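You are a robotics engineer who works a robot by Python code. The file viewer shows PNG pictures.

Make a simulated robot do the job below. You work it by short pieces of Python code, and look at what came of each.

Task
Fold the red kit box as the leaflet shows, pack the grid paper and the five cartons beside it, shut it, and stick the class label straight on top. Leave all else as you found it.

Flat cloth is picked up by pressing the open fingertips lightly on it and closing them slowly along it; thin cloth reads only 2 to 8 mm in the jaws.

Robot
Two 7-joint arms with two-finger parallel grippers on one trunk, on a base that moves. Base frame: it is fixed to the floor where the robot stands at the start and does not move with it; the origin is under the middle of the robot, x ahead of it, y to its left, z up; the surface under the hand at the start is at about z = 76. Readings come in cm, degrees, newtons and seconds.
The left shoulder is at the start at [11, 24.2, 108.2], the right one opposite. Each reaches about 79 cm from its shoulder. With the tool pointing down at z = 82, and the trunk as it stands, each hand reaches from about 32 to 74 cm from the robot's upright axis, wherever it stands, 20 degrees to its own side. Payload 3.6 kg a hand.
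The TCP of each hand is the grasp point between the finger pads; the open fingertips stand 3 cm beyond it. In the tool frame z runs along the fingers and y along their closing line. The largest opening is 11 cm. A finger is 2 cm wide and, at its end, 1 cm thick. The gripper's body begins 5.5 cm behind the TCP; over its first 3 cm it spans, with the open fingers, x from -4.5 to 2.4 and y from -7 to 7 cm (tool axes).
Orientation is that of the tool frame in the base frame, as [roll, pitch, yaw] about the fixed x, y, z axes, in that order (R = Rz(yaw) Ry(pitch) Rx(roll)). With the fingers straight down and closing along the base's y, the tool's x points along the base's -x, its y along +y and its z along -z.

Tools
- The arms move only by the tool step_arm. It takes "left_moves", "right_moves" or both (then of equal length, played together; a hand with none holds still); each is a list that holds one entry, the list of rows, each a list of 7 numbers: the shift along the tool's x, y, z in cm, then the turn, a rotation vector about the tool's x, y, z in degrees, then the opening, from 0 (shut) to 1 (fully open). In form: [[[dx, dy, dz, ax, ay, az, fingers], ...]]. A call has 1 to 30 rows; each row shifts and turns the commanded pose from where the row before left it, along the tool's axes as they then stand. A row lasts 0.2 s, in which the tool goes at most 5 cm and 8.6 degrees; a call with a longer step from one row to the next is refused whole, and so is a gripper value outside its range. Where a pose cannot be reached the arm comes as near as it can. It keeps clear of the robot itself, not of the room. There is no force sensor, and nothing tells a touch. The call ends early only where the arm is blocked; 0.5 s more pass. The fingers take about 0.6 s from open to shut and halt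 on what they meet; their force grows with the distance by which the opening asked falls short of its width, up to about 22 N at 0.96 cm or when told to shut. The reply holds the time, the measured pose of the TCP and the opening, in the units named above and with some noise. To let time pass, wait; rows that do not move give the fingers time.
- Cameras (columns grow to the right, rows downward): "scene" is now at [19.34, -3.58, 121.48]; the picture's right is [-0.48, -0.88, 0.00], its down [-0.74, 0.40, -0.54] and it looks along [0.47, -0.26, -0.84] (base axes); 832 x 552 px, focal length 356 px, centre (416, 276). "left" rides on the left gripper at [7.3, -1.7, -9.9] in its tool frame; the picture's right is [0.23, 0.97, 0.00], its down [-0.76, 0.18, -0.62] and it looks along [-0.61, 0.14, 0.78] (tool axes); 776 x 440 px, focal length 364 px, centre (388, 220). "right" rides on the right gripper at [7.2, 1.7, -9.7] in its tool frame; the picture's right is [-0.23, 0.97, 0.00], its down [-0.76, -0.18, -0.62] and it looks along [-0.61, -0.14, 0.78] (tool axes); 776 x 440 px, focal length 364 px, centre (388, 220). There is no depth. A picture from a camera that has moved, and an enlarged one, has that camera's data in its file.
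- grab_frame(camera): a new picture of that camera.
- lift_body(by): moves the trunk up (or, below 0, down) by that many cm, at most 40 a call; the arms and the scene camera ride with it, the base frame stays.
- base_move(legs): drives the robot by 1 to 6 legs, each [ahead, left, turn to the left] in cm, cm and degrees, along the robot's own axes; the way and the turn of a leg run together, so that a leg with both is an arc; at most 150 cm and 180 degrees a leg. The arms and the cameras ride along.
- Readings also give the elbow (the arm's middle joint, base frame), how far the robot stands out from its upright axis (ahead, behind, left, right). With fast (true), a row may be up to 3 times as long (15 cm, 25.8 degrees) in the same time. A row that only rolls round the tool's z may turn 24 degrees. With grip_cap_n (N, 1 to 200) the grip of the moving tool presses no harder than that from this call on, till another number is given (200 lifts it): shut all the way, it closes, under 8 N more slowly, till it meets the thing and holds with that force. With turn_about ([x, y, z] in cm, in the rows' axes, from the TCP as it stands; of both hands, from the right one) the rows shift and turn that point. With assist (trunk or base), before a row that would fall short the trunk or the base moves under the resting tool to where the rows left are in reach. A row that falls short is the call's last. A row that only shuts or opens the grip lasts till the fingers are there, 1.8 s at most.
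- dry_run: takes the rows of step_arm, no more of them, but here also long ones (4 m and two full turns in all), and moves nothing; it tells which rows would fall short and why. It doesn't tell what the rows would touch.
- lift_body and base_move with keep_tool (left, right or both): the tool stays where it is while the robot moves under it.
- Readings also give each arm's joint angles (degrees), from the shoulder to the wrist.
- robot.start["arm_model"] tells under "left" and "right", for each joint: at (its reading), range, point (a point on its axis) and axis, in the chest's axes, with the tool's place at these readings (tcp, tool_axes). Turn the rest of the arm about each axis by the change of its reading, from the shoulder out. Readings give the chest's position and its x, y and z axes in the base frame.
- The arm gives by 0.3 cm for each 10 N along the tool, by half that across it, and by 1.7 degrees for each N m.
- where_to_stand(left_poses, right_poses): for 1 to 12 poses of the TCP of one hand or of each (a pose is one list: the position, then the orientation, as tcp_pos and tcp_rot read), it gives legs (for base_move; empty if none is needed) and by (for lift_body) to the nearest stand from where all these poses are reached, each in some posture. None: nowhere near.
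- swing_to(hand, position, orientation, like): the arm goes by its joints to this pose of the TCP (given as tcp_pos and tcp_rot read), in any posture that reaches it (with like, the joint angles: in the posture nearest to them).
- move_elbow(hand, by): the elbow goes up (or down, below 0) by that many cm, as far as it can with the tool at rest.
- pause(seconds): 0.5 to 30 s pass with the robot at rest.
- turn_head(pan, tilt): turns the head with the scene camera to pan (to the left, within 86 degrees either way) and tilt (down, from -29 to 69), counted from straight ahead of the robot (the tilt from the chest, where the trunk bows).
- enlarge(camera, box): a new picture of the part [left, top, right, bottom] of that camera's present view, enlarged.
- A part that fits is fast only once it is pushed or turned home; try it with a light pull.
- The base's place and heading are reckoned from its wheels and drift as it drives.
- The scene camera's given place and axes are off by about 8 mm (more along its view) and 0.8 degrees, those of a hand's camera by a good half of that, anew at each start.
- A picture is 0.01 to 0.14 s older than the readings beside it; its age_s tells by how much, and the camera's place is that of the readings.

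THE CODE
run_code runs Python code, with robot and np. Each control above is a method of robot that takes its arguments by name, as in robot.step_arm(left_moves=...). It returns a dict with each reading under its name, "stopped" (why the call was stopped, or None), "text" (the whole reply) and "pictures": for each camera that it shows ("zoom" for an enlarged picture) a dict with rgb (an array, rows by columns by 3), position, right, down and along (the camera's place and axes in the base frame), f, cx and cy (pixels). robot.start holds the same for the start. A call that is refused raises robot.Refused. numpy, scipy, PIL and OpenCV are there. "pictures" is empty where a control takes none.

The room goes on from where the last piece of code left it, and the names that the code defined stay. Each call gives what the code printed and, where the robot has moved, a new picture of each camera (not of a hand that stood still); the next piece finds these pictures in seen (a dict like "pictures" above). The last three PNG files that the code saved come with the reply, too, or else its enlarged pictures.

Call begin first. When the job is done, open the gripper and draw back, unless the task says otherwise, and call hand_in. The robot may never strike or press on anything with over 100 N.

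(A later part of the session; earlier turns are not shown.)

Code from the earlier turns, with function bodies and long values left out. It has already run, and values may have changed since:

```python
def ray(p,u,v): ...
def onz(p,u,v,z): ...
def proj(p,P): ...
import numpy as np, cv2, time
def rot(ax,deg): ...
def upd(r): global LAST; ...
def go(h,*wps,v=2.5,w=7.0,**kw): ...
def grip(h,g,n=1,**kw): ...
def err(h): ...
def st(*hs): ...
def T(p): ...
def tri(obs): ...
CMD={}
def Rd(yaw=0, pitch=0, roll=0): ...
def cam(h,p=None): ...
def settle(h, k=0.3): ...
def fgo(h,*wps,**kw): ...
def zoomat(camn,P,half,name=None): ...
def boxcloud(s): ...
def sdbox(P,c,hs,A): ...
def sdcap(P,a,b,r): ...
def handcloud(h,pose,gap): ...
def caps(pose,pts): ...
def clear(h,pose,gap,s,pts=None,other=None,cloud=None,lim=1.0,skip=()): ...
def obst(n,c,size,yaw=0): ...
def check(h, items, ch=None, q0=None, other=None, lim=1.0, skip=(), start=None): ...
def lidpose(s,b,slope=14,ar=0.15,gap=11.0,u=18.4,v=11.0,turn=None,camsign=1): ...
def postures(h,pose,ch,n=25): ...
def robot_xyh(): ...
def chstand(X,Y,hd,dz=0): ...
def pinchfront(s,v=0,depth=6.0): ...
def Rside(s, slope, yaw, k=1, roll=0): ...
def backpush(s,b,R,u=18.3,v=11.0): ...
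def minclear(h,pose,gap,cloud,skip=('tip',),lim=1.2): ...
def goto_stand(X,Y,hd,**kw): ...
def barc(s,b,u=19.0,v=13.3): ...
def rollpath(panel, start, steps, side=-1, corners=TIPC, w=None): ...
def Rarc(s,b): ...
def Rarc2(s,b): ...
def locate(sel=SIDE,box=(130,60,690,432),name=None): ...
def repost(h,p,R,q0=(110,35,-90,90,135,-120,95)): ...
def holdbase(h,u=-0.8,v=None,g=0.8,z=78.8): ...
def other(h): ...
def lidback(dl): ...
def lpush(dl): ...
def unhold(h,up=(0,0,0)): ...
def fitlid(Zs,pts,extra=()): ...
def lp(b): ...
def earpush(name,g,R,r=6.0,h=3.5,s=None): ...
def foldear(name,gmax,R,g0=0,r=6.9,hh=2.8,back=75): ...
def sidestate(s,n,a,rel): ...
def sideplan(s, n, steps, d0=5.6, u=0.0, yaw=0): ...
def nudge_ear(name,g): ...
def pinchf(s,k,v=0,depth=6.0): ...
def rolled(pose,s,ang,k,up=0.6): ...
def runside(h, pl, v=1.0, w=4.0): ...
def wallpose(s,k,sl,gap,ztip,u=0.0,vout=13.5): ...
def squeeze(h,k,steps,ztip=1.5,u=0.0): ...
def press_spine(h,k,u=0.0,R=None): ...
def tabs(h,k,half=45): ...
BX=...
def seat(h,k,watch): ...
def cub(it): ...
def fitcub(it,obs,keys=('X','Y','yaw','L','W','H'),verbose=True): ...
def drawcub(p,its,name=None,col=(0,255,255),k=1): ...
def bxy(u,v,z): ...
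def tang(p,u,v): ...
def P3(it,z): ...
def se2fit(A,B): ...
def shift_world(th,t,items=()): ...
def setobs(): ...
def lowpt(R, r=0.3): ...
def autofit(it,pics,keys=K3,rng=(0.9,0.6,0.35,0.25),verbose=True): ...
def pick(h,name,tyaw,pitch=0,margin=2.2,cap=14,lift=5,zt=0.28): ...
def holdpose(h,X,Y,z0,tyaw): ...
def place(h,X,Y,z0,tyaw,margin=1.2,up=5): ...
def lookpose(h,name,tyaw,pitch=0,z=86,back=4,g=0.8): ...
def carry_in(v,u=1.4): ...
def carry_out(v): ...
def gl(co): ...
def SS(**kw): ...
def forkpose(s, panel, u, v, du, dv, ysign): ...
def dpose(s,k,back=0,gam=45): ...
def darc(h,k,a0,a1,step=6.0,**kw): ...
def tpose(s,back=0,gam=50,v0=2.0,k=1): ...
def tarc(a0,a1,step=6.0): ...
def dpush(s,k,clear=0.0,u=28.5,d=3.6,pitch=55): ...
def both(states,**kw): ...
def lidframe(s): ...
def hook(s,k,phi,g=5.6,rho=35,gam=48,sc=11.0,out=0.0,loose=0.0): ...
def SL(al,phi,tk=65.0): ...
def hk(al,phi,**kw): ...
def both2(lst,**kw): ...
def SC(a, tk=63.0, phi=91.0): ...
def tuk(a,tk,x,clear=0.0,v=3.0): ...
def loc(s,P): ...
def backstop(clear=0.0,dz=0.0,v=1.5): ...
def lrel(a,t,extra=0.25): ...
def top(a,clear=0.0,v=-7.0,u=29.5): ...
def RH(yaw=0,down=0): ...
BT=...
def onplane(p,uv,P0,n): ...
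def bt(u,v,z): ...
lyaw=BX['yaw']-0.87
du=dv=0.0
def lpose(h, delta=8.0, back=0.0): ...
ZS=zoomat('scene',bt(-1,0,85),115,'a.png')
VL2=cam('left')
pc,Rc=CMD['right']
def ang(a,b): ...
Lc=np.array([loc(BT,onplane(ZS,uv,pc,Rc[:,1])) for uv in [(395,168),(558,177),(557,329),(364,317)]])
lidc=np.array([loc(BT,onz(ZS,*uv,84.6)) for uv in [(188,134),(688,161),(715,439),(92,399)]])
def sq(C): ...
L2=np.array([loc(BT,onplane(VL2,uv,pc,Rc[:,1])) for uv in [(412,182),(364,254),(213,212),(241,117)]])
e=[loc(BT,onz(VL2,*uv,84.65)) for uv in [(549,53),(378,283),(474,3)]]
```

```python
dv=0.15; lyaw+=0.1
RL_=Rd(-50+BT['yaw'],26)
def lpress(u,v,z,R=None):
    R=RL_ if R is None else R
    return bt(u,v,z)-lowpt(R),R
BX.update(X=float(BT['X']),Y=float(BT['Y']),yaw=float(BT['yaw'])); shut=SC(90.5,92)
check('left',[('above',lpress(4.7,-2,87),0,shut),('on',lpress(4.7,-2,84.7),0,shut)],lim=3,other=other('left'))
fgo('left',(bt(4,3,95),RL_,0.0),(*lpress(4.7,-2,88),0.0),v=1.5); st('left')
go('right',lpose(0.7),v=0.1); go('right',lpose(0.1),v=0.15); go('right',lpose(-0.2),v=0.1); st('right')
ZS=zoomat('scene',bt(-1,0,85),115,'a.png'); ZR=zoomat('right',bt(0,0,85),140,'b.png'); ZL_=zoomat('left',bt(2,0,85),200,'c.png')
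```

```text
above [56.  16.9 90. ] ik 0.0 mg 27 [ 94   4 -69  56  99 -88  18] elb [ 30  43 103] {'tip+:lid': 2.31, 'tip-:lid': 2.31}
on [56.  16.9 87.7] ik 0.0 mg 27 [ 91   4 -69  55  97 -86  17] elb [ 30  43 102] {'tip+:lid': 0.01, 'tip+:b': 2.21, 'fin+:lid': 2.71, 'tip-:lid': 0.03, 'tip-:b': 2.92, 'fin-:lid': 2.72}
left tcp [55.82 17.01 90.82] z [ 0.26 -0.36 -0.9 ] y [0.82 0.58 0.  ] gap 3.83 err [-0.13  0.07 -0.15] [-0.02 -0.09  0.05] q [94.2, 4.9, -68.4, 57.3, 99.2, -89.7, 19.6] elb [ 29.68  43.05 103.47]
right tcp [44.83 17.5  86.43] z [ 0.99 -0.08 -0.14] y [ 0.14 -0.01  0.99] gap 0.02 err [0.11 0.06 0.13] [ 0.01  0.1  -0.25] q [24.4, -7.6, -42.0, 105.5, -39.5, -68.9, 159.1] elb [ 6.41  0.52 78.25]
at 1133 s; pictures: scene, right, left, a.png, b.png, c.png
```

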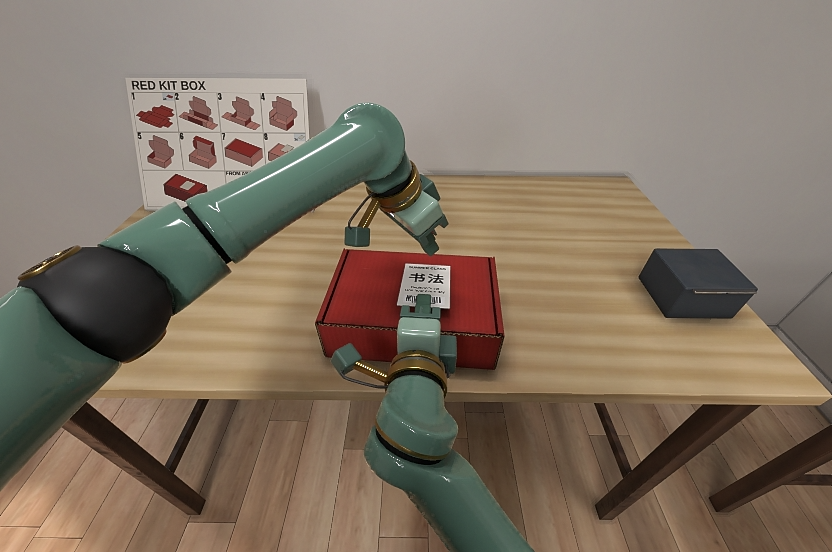

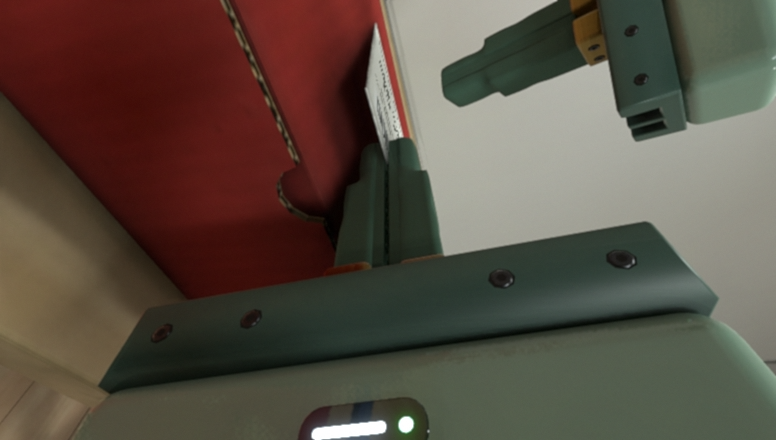

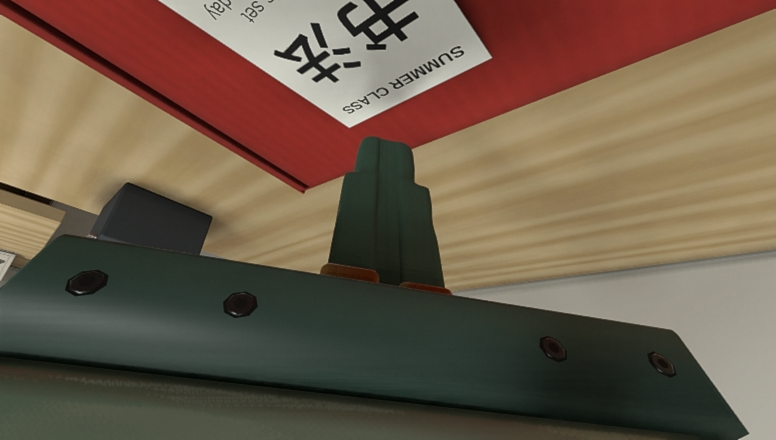

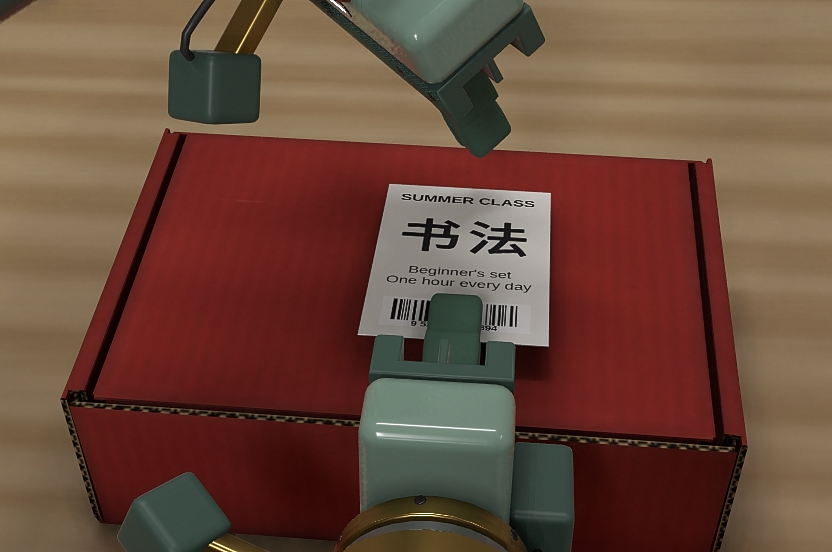

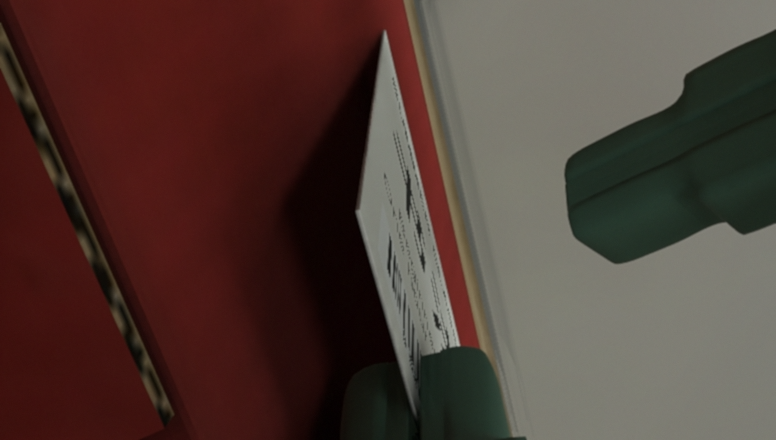

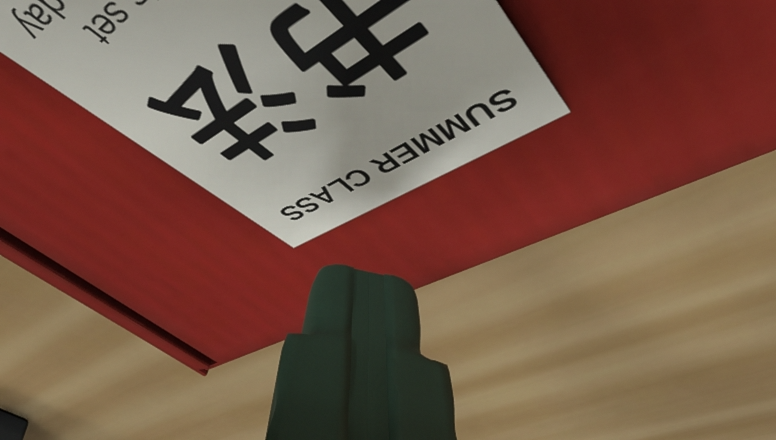

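```python
go('left',lpress(4.8,-2,86),v=0.6); settle('left',0.5)
for z_ in (85.3,85.0,84.8,84.65,84.5):
    go('left',lpress(4.8,-2,z_),v=0.2); e,wv=err('left'); print(z_,e.round(2),wv.round(2),err('right')[0].round(2),err('right')[1].round(2))
ZS=zoomat('scene',bt(-1,0,85),115,'a.png'); ZR=zoomat('right',bt(0,0,85),140,'b.png')
```

```text
85.3 [ 0.08 -0.12 -0.  ] [-0.05  0.07  0.09] [0.11 0.06 0.12] [-0.09  0.11 -0.15]
85.0 [ 0.1  -0.16  0.15] [-0.05  0.07  0.09] [0.11 0.06 0.11] [-0.09  0.11 -0.15]
84.8 [ 0.13 -0.04  0.01] [-0.05  0.07 -0.01] [0.11 0.06 0.11] [-0.09  0.11 -0.15]
84.65 [ 0.08 -0.02  0.12] [-0.05  0.07  0.09] [0.11 0.06 0.11] [-0.09  0.11 -0.15]
84.5 [ 0.14 -0.14  0.38] [-0.22 -0.04  0.19] [0.09 0.06 0.11] [-0.09  0.11 -0.15]
at 1137 s; pictures: scene, left, a.png, b.png
```

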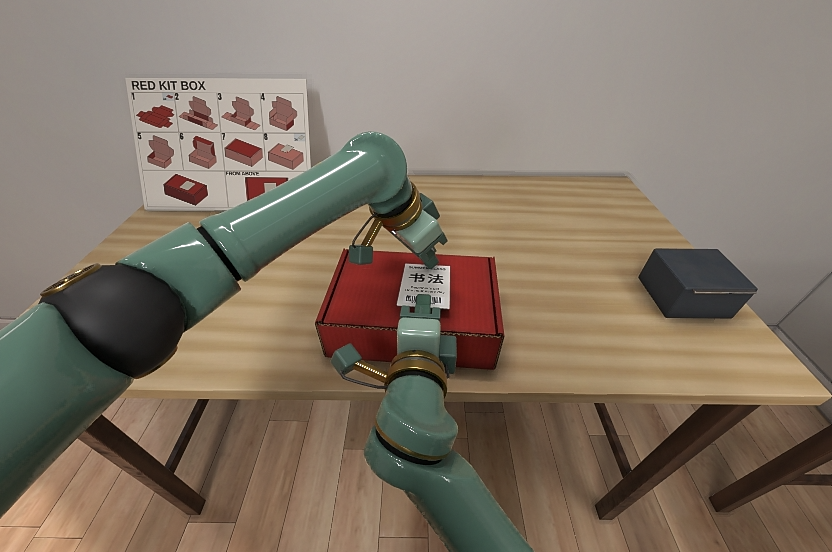

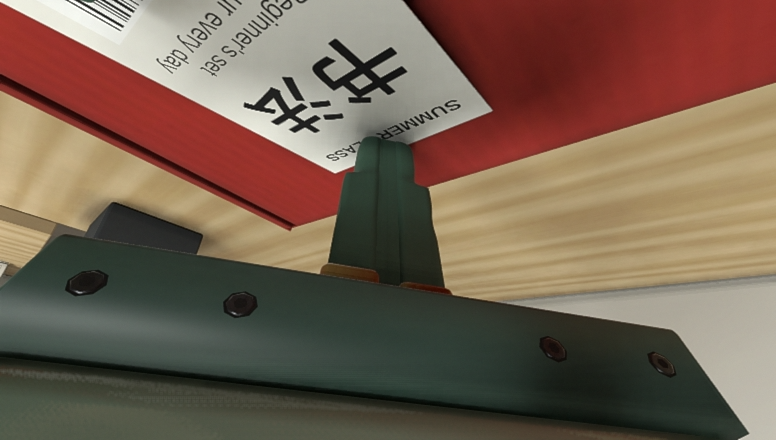

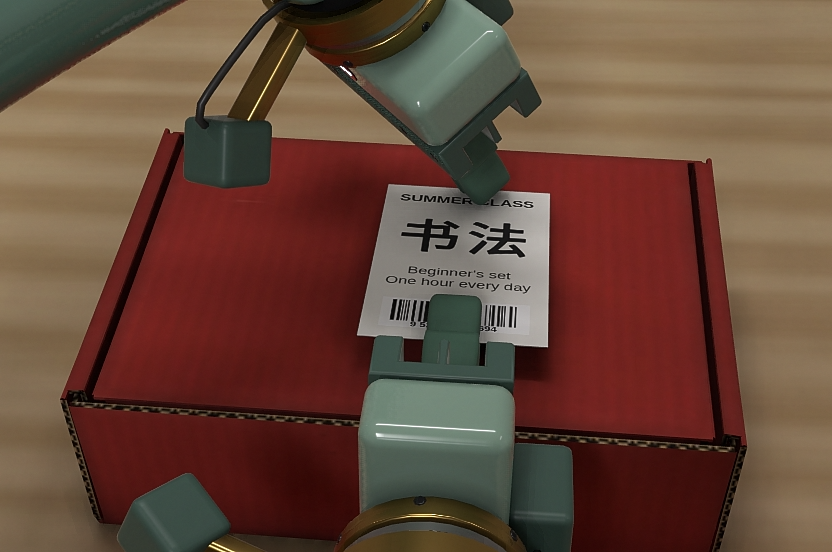

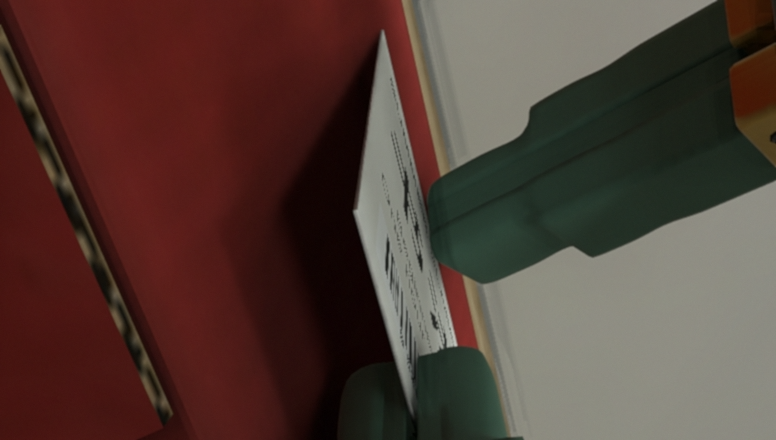

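```python
p,R=CMD['right']
go('right',(p+[0,0,0.2],R,0.7/11),v=0.2); grip('right',0.7/11,2); st('right')
eb=rot([0,0,1],lyaw)@np.array([-1,0,0])
go('right',(p+[0,0,0.2]+eb*1.0,R),v=0.15); ZR=zoomat('right',bt(0,0,85),140,'b.png')
go('right',(p+[0,0,0.25]+eb*2.6,R),v=0.15); st('right','left')
ZS=zoomat('scene',bt(-1,0,85),115,'a.png'); ZR=zoomat('right',bt(0,0,85),140,'c.png')
```

```text
right tcp [44.75 17.36 86.52] z [ 0.99 -0.08 -0.14] y [ 0.14 -0.01  0.99] gap 0.62 err [ 0.03 -0.08  0.02] [ 0.01  0.1  -0.15] q [24.4, -7.7, -41.8, 105.9, -39.0, -69.0, 158.6] elb [ 6.41  0.52 78.25]
right tcp [42.31 17.68 86.5 ] z [ 0.99 -0.08 -0.14] y [ 0.14 -0.01  0.99] gap 0.62 err [ 0.18  0.04 -0.05] [-0.09  0.11 -0.15] q [21.1, -7.0, -44.3, 109.9, -40.5, -71.2, 159.0] elb [ 4.51  0.1  77.78]
left tcp [56.1  16.77 87.74] z [ 0.25 -0.36 -0.9 ] y [ 0.82  0.58 -0.  ] gap 0.0 err [-0.01 -0.13  0.21] [-0.05  0.07 -0.11] q [91.2, 4.1, -68.7, 55.0, 96.2, -86.2, 16.4] elb [ 29.6   42.54 101.68]
at 1143 s; pictures: scene, right, b.png, a.png, c.png
```

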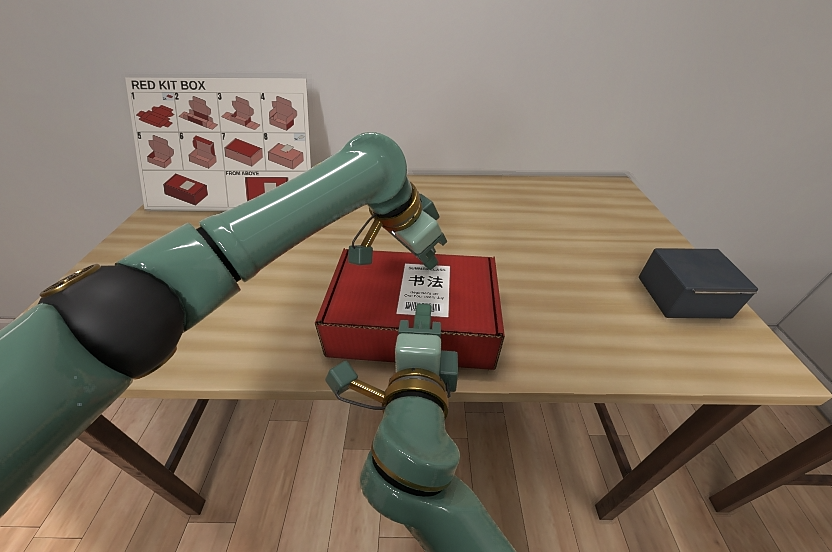

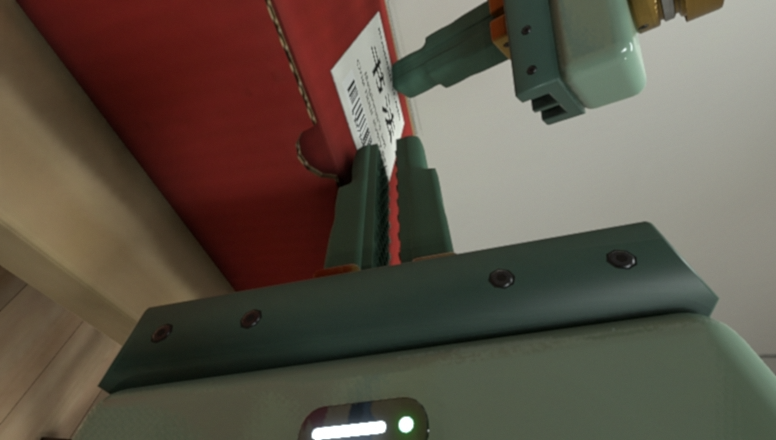

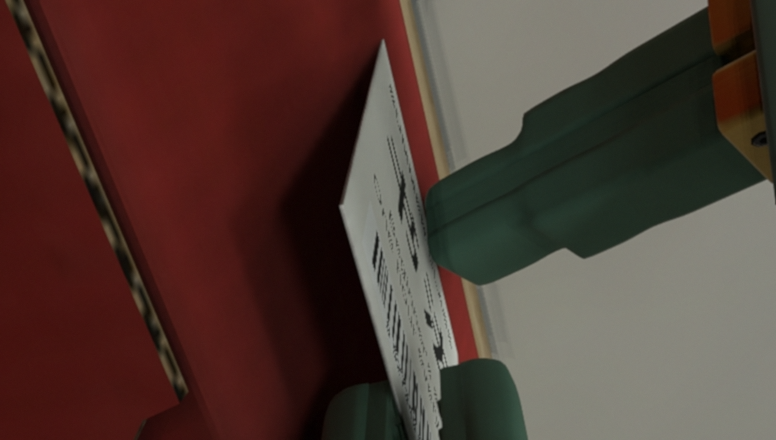

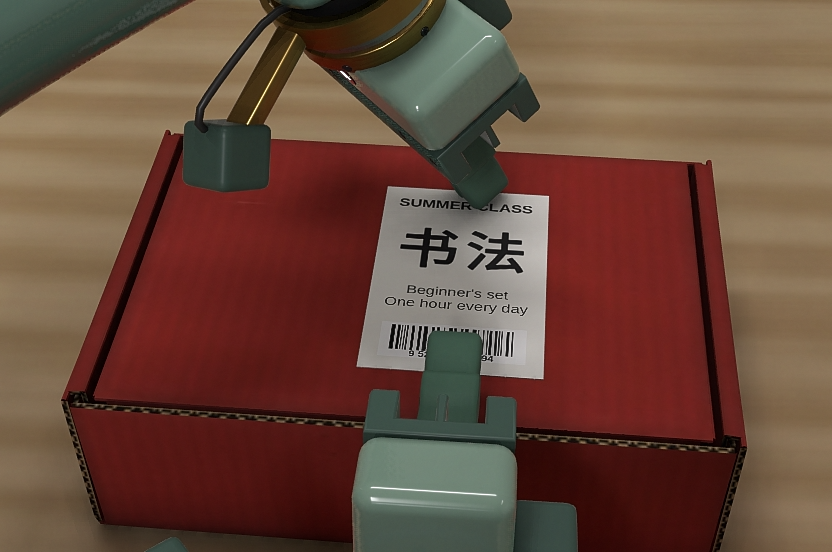

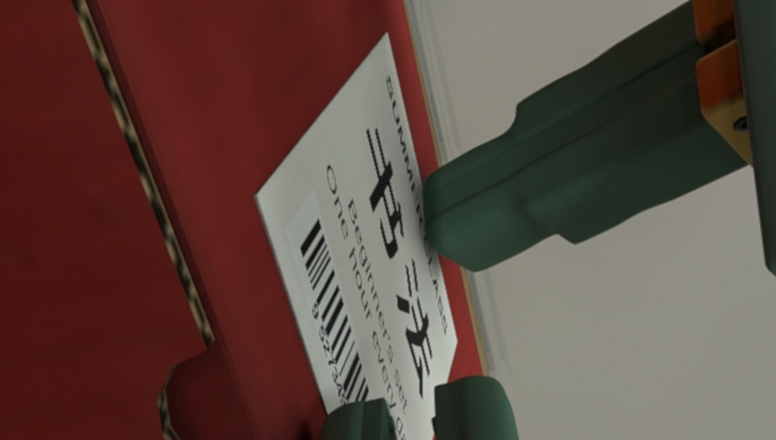

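```python
p,R=CMD['right']
go('right',(p+eb*3+[0,0,0.5],R),v=0.8)
fgo('right',(np.array([39,8,90.]),RH(-2,5),0.5),(np.array([42,-10,91.]),RH(0,3),1.0),v=2.0)
def pressat(u,v,zc):
    go('left',lpress(u,v,zc+1.2),v=1.2); e0=err('left')[0][2]
    go('left',lpress(u,v,zc+0.2),v=0.4)
    log=[]
    for dz in (-0.15,-0.3,-0.42,-0.54,-0.66):
        go('left',lpress(u,v,zc+dz),v=0.2); e=err('left')[0][2]; log.append(round(e,2))
        if e>0.36: break
    upd(robot.pause(seconds=0.8))
    go('left',lpress(u,v,zc+1.2),v=0.5); print((u,v),'free',round(e0,2),log)
go('left',lpress(4.8,-2,86),v=0.4); settle('left',0.4)
pressat(0,-2,84.55)
ZS=zoomat('scene',bt(-1,0,85),115,'a.png')
```

```text
(0, -2) free -0.09 [np.float64(0.22), np.float64(0.32), np.float64(0.33), np.float64(0.44)]
at 1155 s; pictures: scene, right, left, a.png
```

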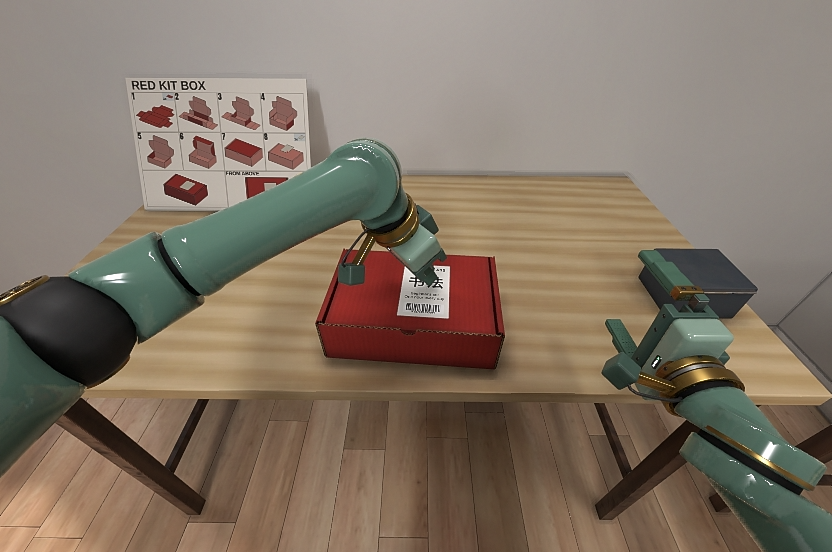

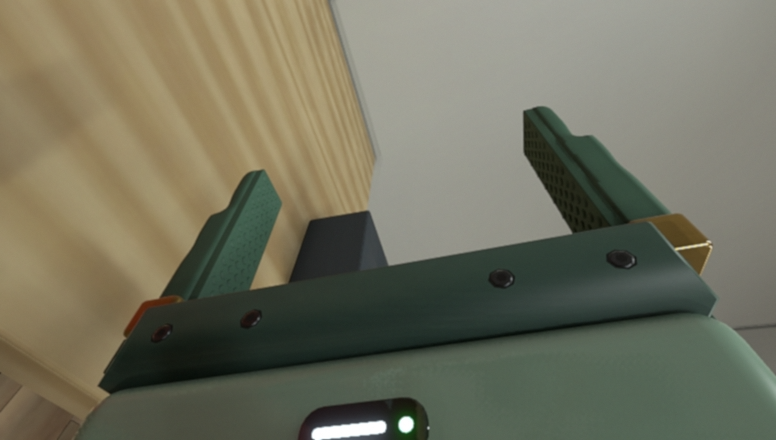

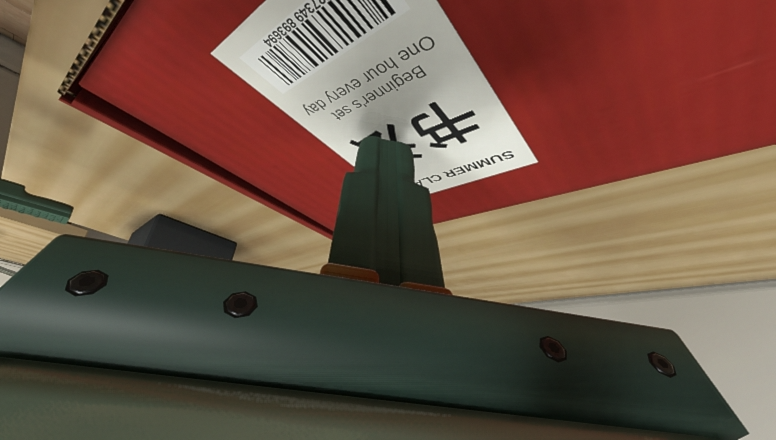

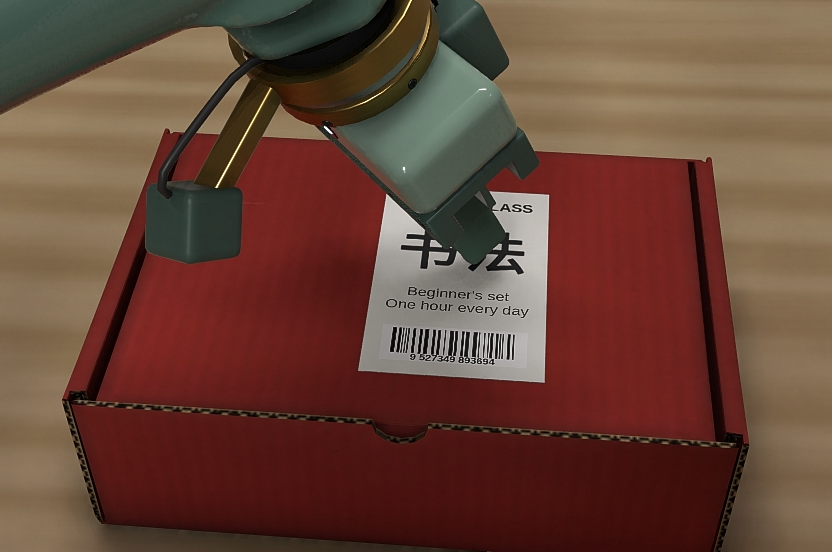

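```python
for u,v in [(-4.5,0.6),(-4.5,-2),(-4.5,-4.6),(0,-4.6),(4.5,-4.6),(4.5,-2),(4.5,0.6),(0,0.6)]:
    pressat(u,v,84.36+0.038*u)
fgo('left',lpress(0,0.6,89),(bt(0,4,97),Rd(-85,0),1.0),v=1.5)
ZS=zoomat('scene',bt(-1,0,85),115,'a.png'); VL3=cam('left')
```

```text
(-4.5, 0.6) free 0.05 [np.float64(0.33), np.float64(0.48)]
(-4.5, -2) free -0.0 [np.float64(0.24), np.float64(0.37)]
(-4.5, -4.6) free 0.1 [np.float64(0.23), np.float64(0.37)]
(0, -4.6) free 0.14 [np.float64(0.37)]
(4.5, -4.6) free 0.05 [np.float64(0.32), np.float64(0.45)]
(4.5, -2) free 0.08 [np.float64(0.24), np.float64(0.37)]
(4.5, 0.6) free 0.1 [np.float64(0.17), np.float64(0.31), np.float64(0.42)]
(0, 0.6) free -0.03 [np.float64(0.31), np.float64(0.45)]
at 1196 s; pictures: scene, left, a.png
```

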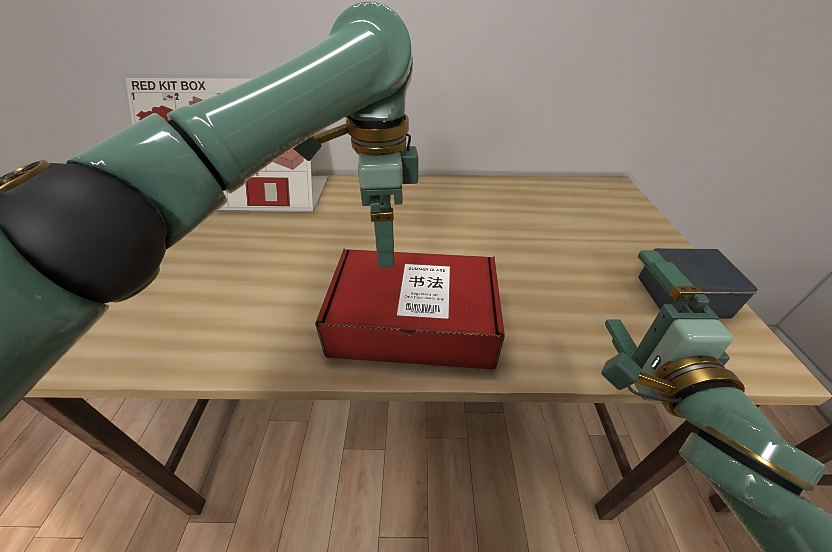

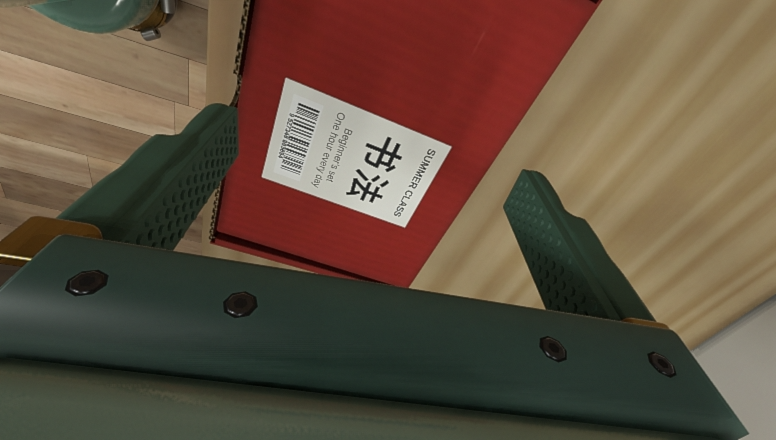

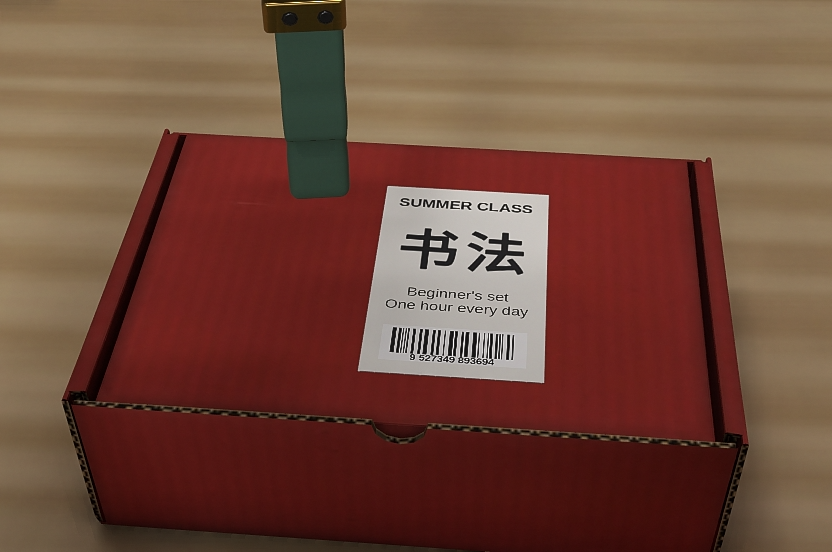

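```python
def labelmeas(Z,guess):
    # label corners by thresholding, relative to the lid
    im=Z['rgb'].astype(int); m=((im[...,2]>70)&(im[...,1]>75)&(abs(im[...,0]-im[...,1])<25)).astype(np.uint8)
    m=cv2.morphologyEx(m,cv2.MORPH_CLOSE,np.ones((9,9),np.uint8))
    cs,_=cv2.findContours(m,cv2.RETR_EXTERNAL,cv2.CHAIN_APPROX_NONE); g=tuple(float(x) for x in proj(Z,guess))
    c=[c for c in cs if cv2.pointPolygonTest(c,g,False)>0][0][:,0,:]+0.5
    P=np.array([loc(BT,onplane(Z,uv,bt(0,0,84.38),rot([0,0,1],BT['yaw'])@np.array([-0.035,0,1])))[:2] for uv in c],np.float32)
    (cu,cv_),(a,b),th=cv2.minAreaRect(P); return np.round([cu,cv_,a,b,((th+45)%90)-45],2)
print('before',labelmeas(ZS,bt(0,-2,84.4)))
fgo('left',(*lpress(1,-2,89),0.0),v=1.5); grip('left',0.0,1)
zc=lambda u:84.36+0.038*u
go('left',lpress(1,-2,zc(1)+0.3),v=0.8); go('left',lpress(1,-2,zc(1)-0.08),v=0.2); print(err('left'))
go('left',lpress(0,-2,zc(0)-0.08),v=0.15); print(err('left'))
go('left',lpress(0,-2,86),v=0.4)
fgo('left',lpress(0,0.6,89),(bt(0,4,97),Rd(-85,0),1.0),v=1.5)
ZS2=zoomat('scene',bt(-1,0,85),115,'a.png'); print('after',labelmeas(ZS2,bt(0,-2,84.4)))
print([loc(BT,onz(ZS2,*uv,84.6)) for uv in [(166,129),(710,158),(748,446),(62,400)]])
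```

```text
before [-0.18 -1.84 11.3   7.59  0.  ]
(array([-0.02,  0.14,  0.28]), array([ 0.08,  0.06, -0.07]))
(array([0.14, 0.07, 0.25]), array([-0.11, -0.19, -0.02]))
after [-0.18 -1.84 11.29  7.59  0.  ]
[array([ 8.79, 13.38, 84.6 ]), array([  8.91, -13.31,  84.6 ]), array([ -8.68, -13.41,  84.6 ]), array([-8.76, 13.35, 84.6 ])]
at 1206 s; pictures: scene, a.png
```

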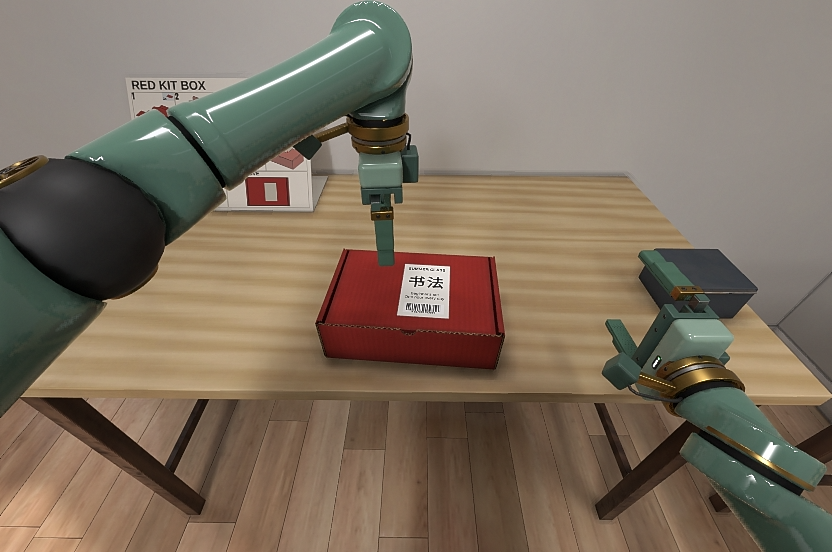

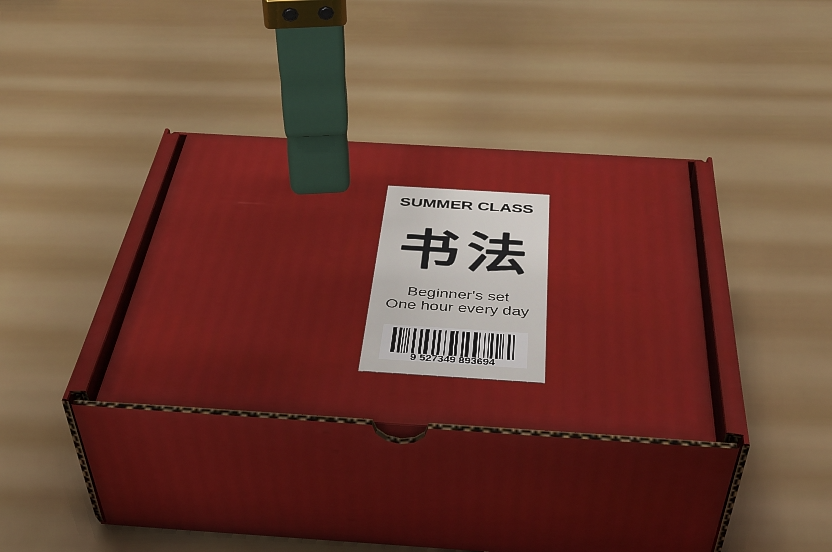

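```python
fgo('left',(np.array([42,38,100.]),Rd(-50,0),1.0),(np.array([27,52,100.]),Rd(-10,0),1.0))
fgo('right',(np.array([40,-22,93.]),RH(0,3),1.0),(np.array([30,-31,95.]),RH(0,0),1.0))
upd(robot.pause(seconds=10)); st('left','right')
ZS3=zoomat('scene',bt(-1,0,85),115,'a.png'); print('final',labelmeas(ZS3,bt(0,-2,84.4)))
```

```text
left tcp [ 26.91  52.33 100.01] z [ 0.  0. -1.] y [0.18 0.98 0.01] gap 10.95 err [-0.05  0.23 -0.  ] [ 0.2  -0.08 -0.21] q [131.9, 76.8, -96.7, 128.0, 152.3, -127.4, 87.2] elb [  7.49  72.49 112.26]
right tcp [ 30.15 -31.18  95.02] z [ 1.  0. -0.] y [ 0. -0.  1.] gap 10.95 err [ 0.11 -0.12  0.01] [0.14 0.14 0.07] q [-45.8, 44.1, 51.1, 129.3, 13.8, -1.1, 140.2] elb [-17.73 -29.04  96.28]
final [-0.18 -1.84 11.28  7.57  0.  ]
at 1223 s; pictures: scene, right, left, a.png
```

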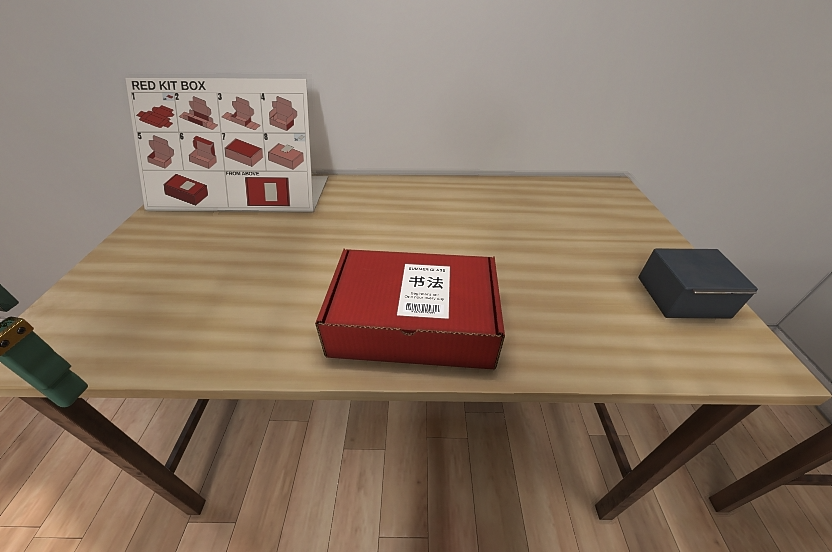

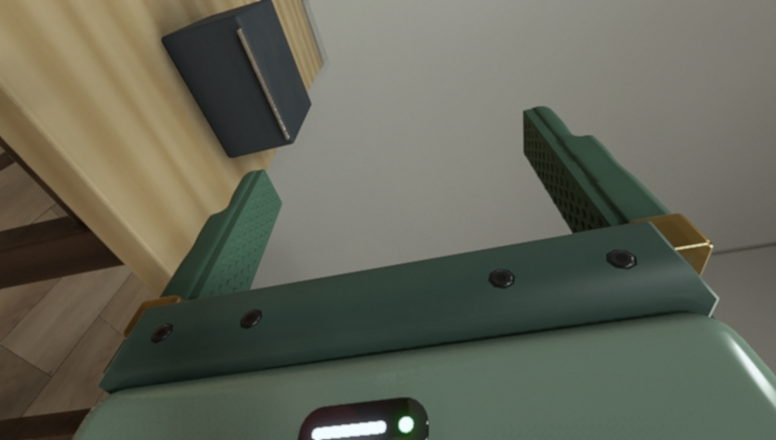

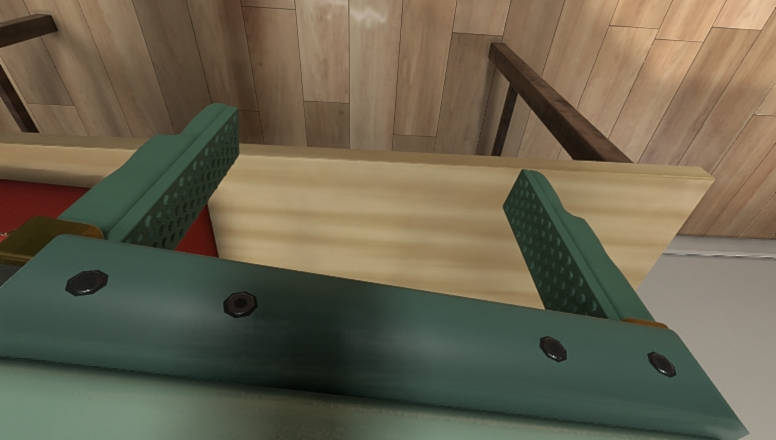

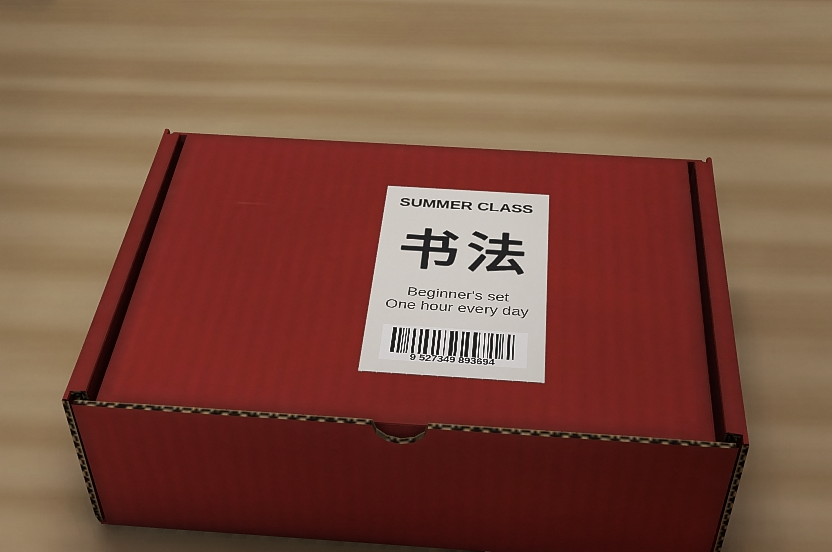

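Request:
hand_in()

```text
Handed in.
```

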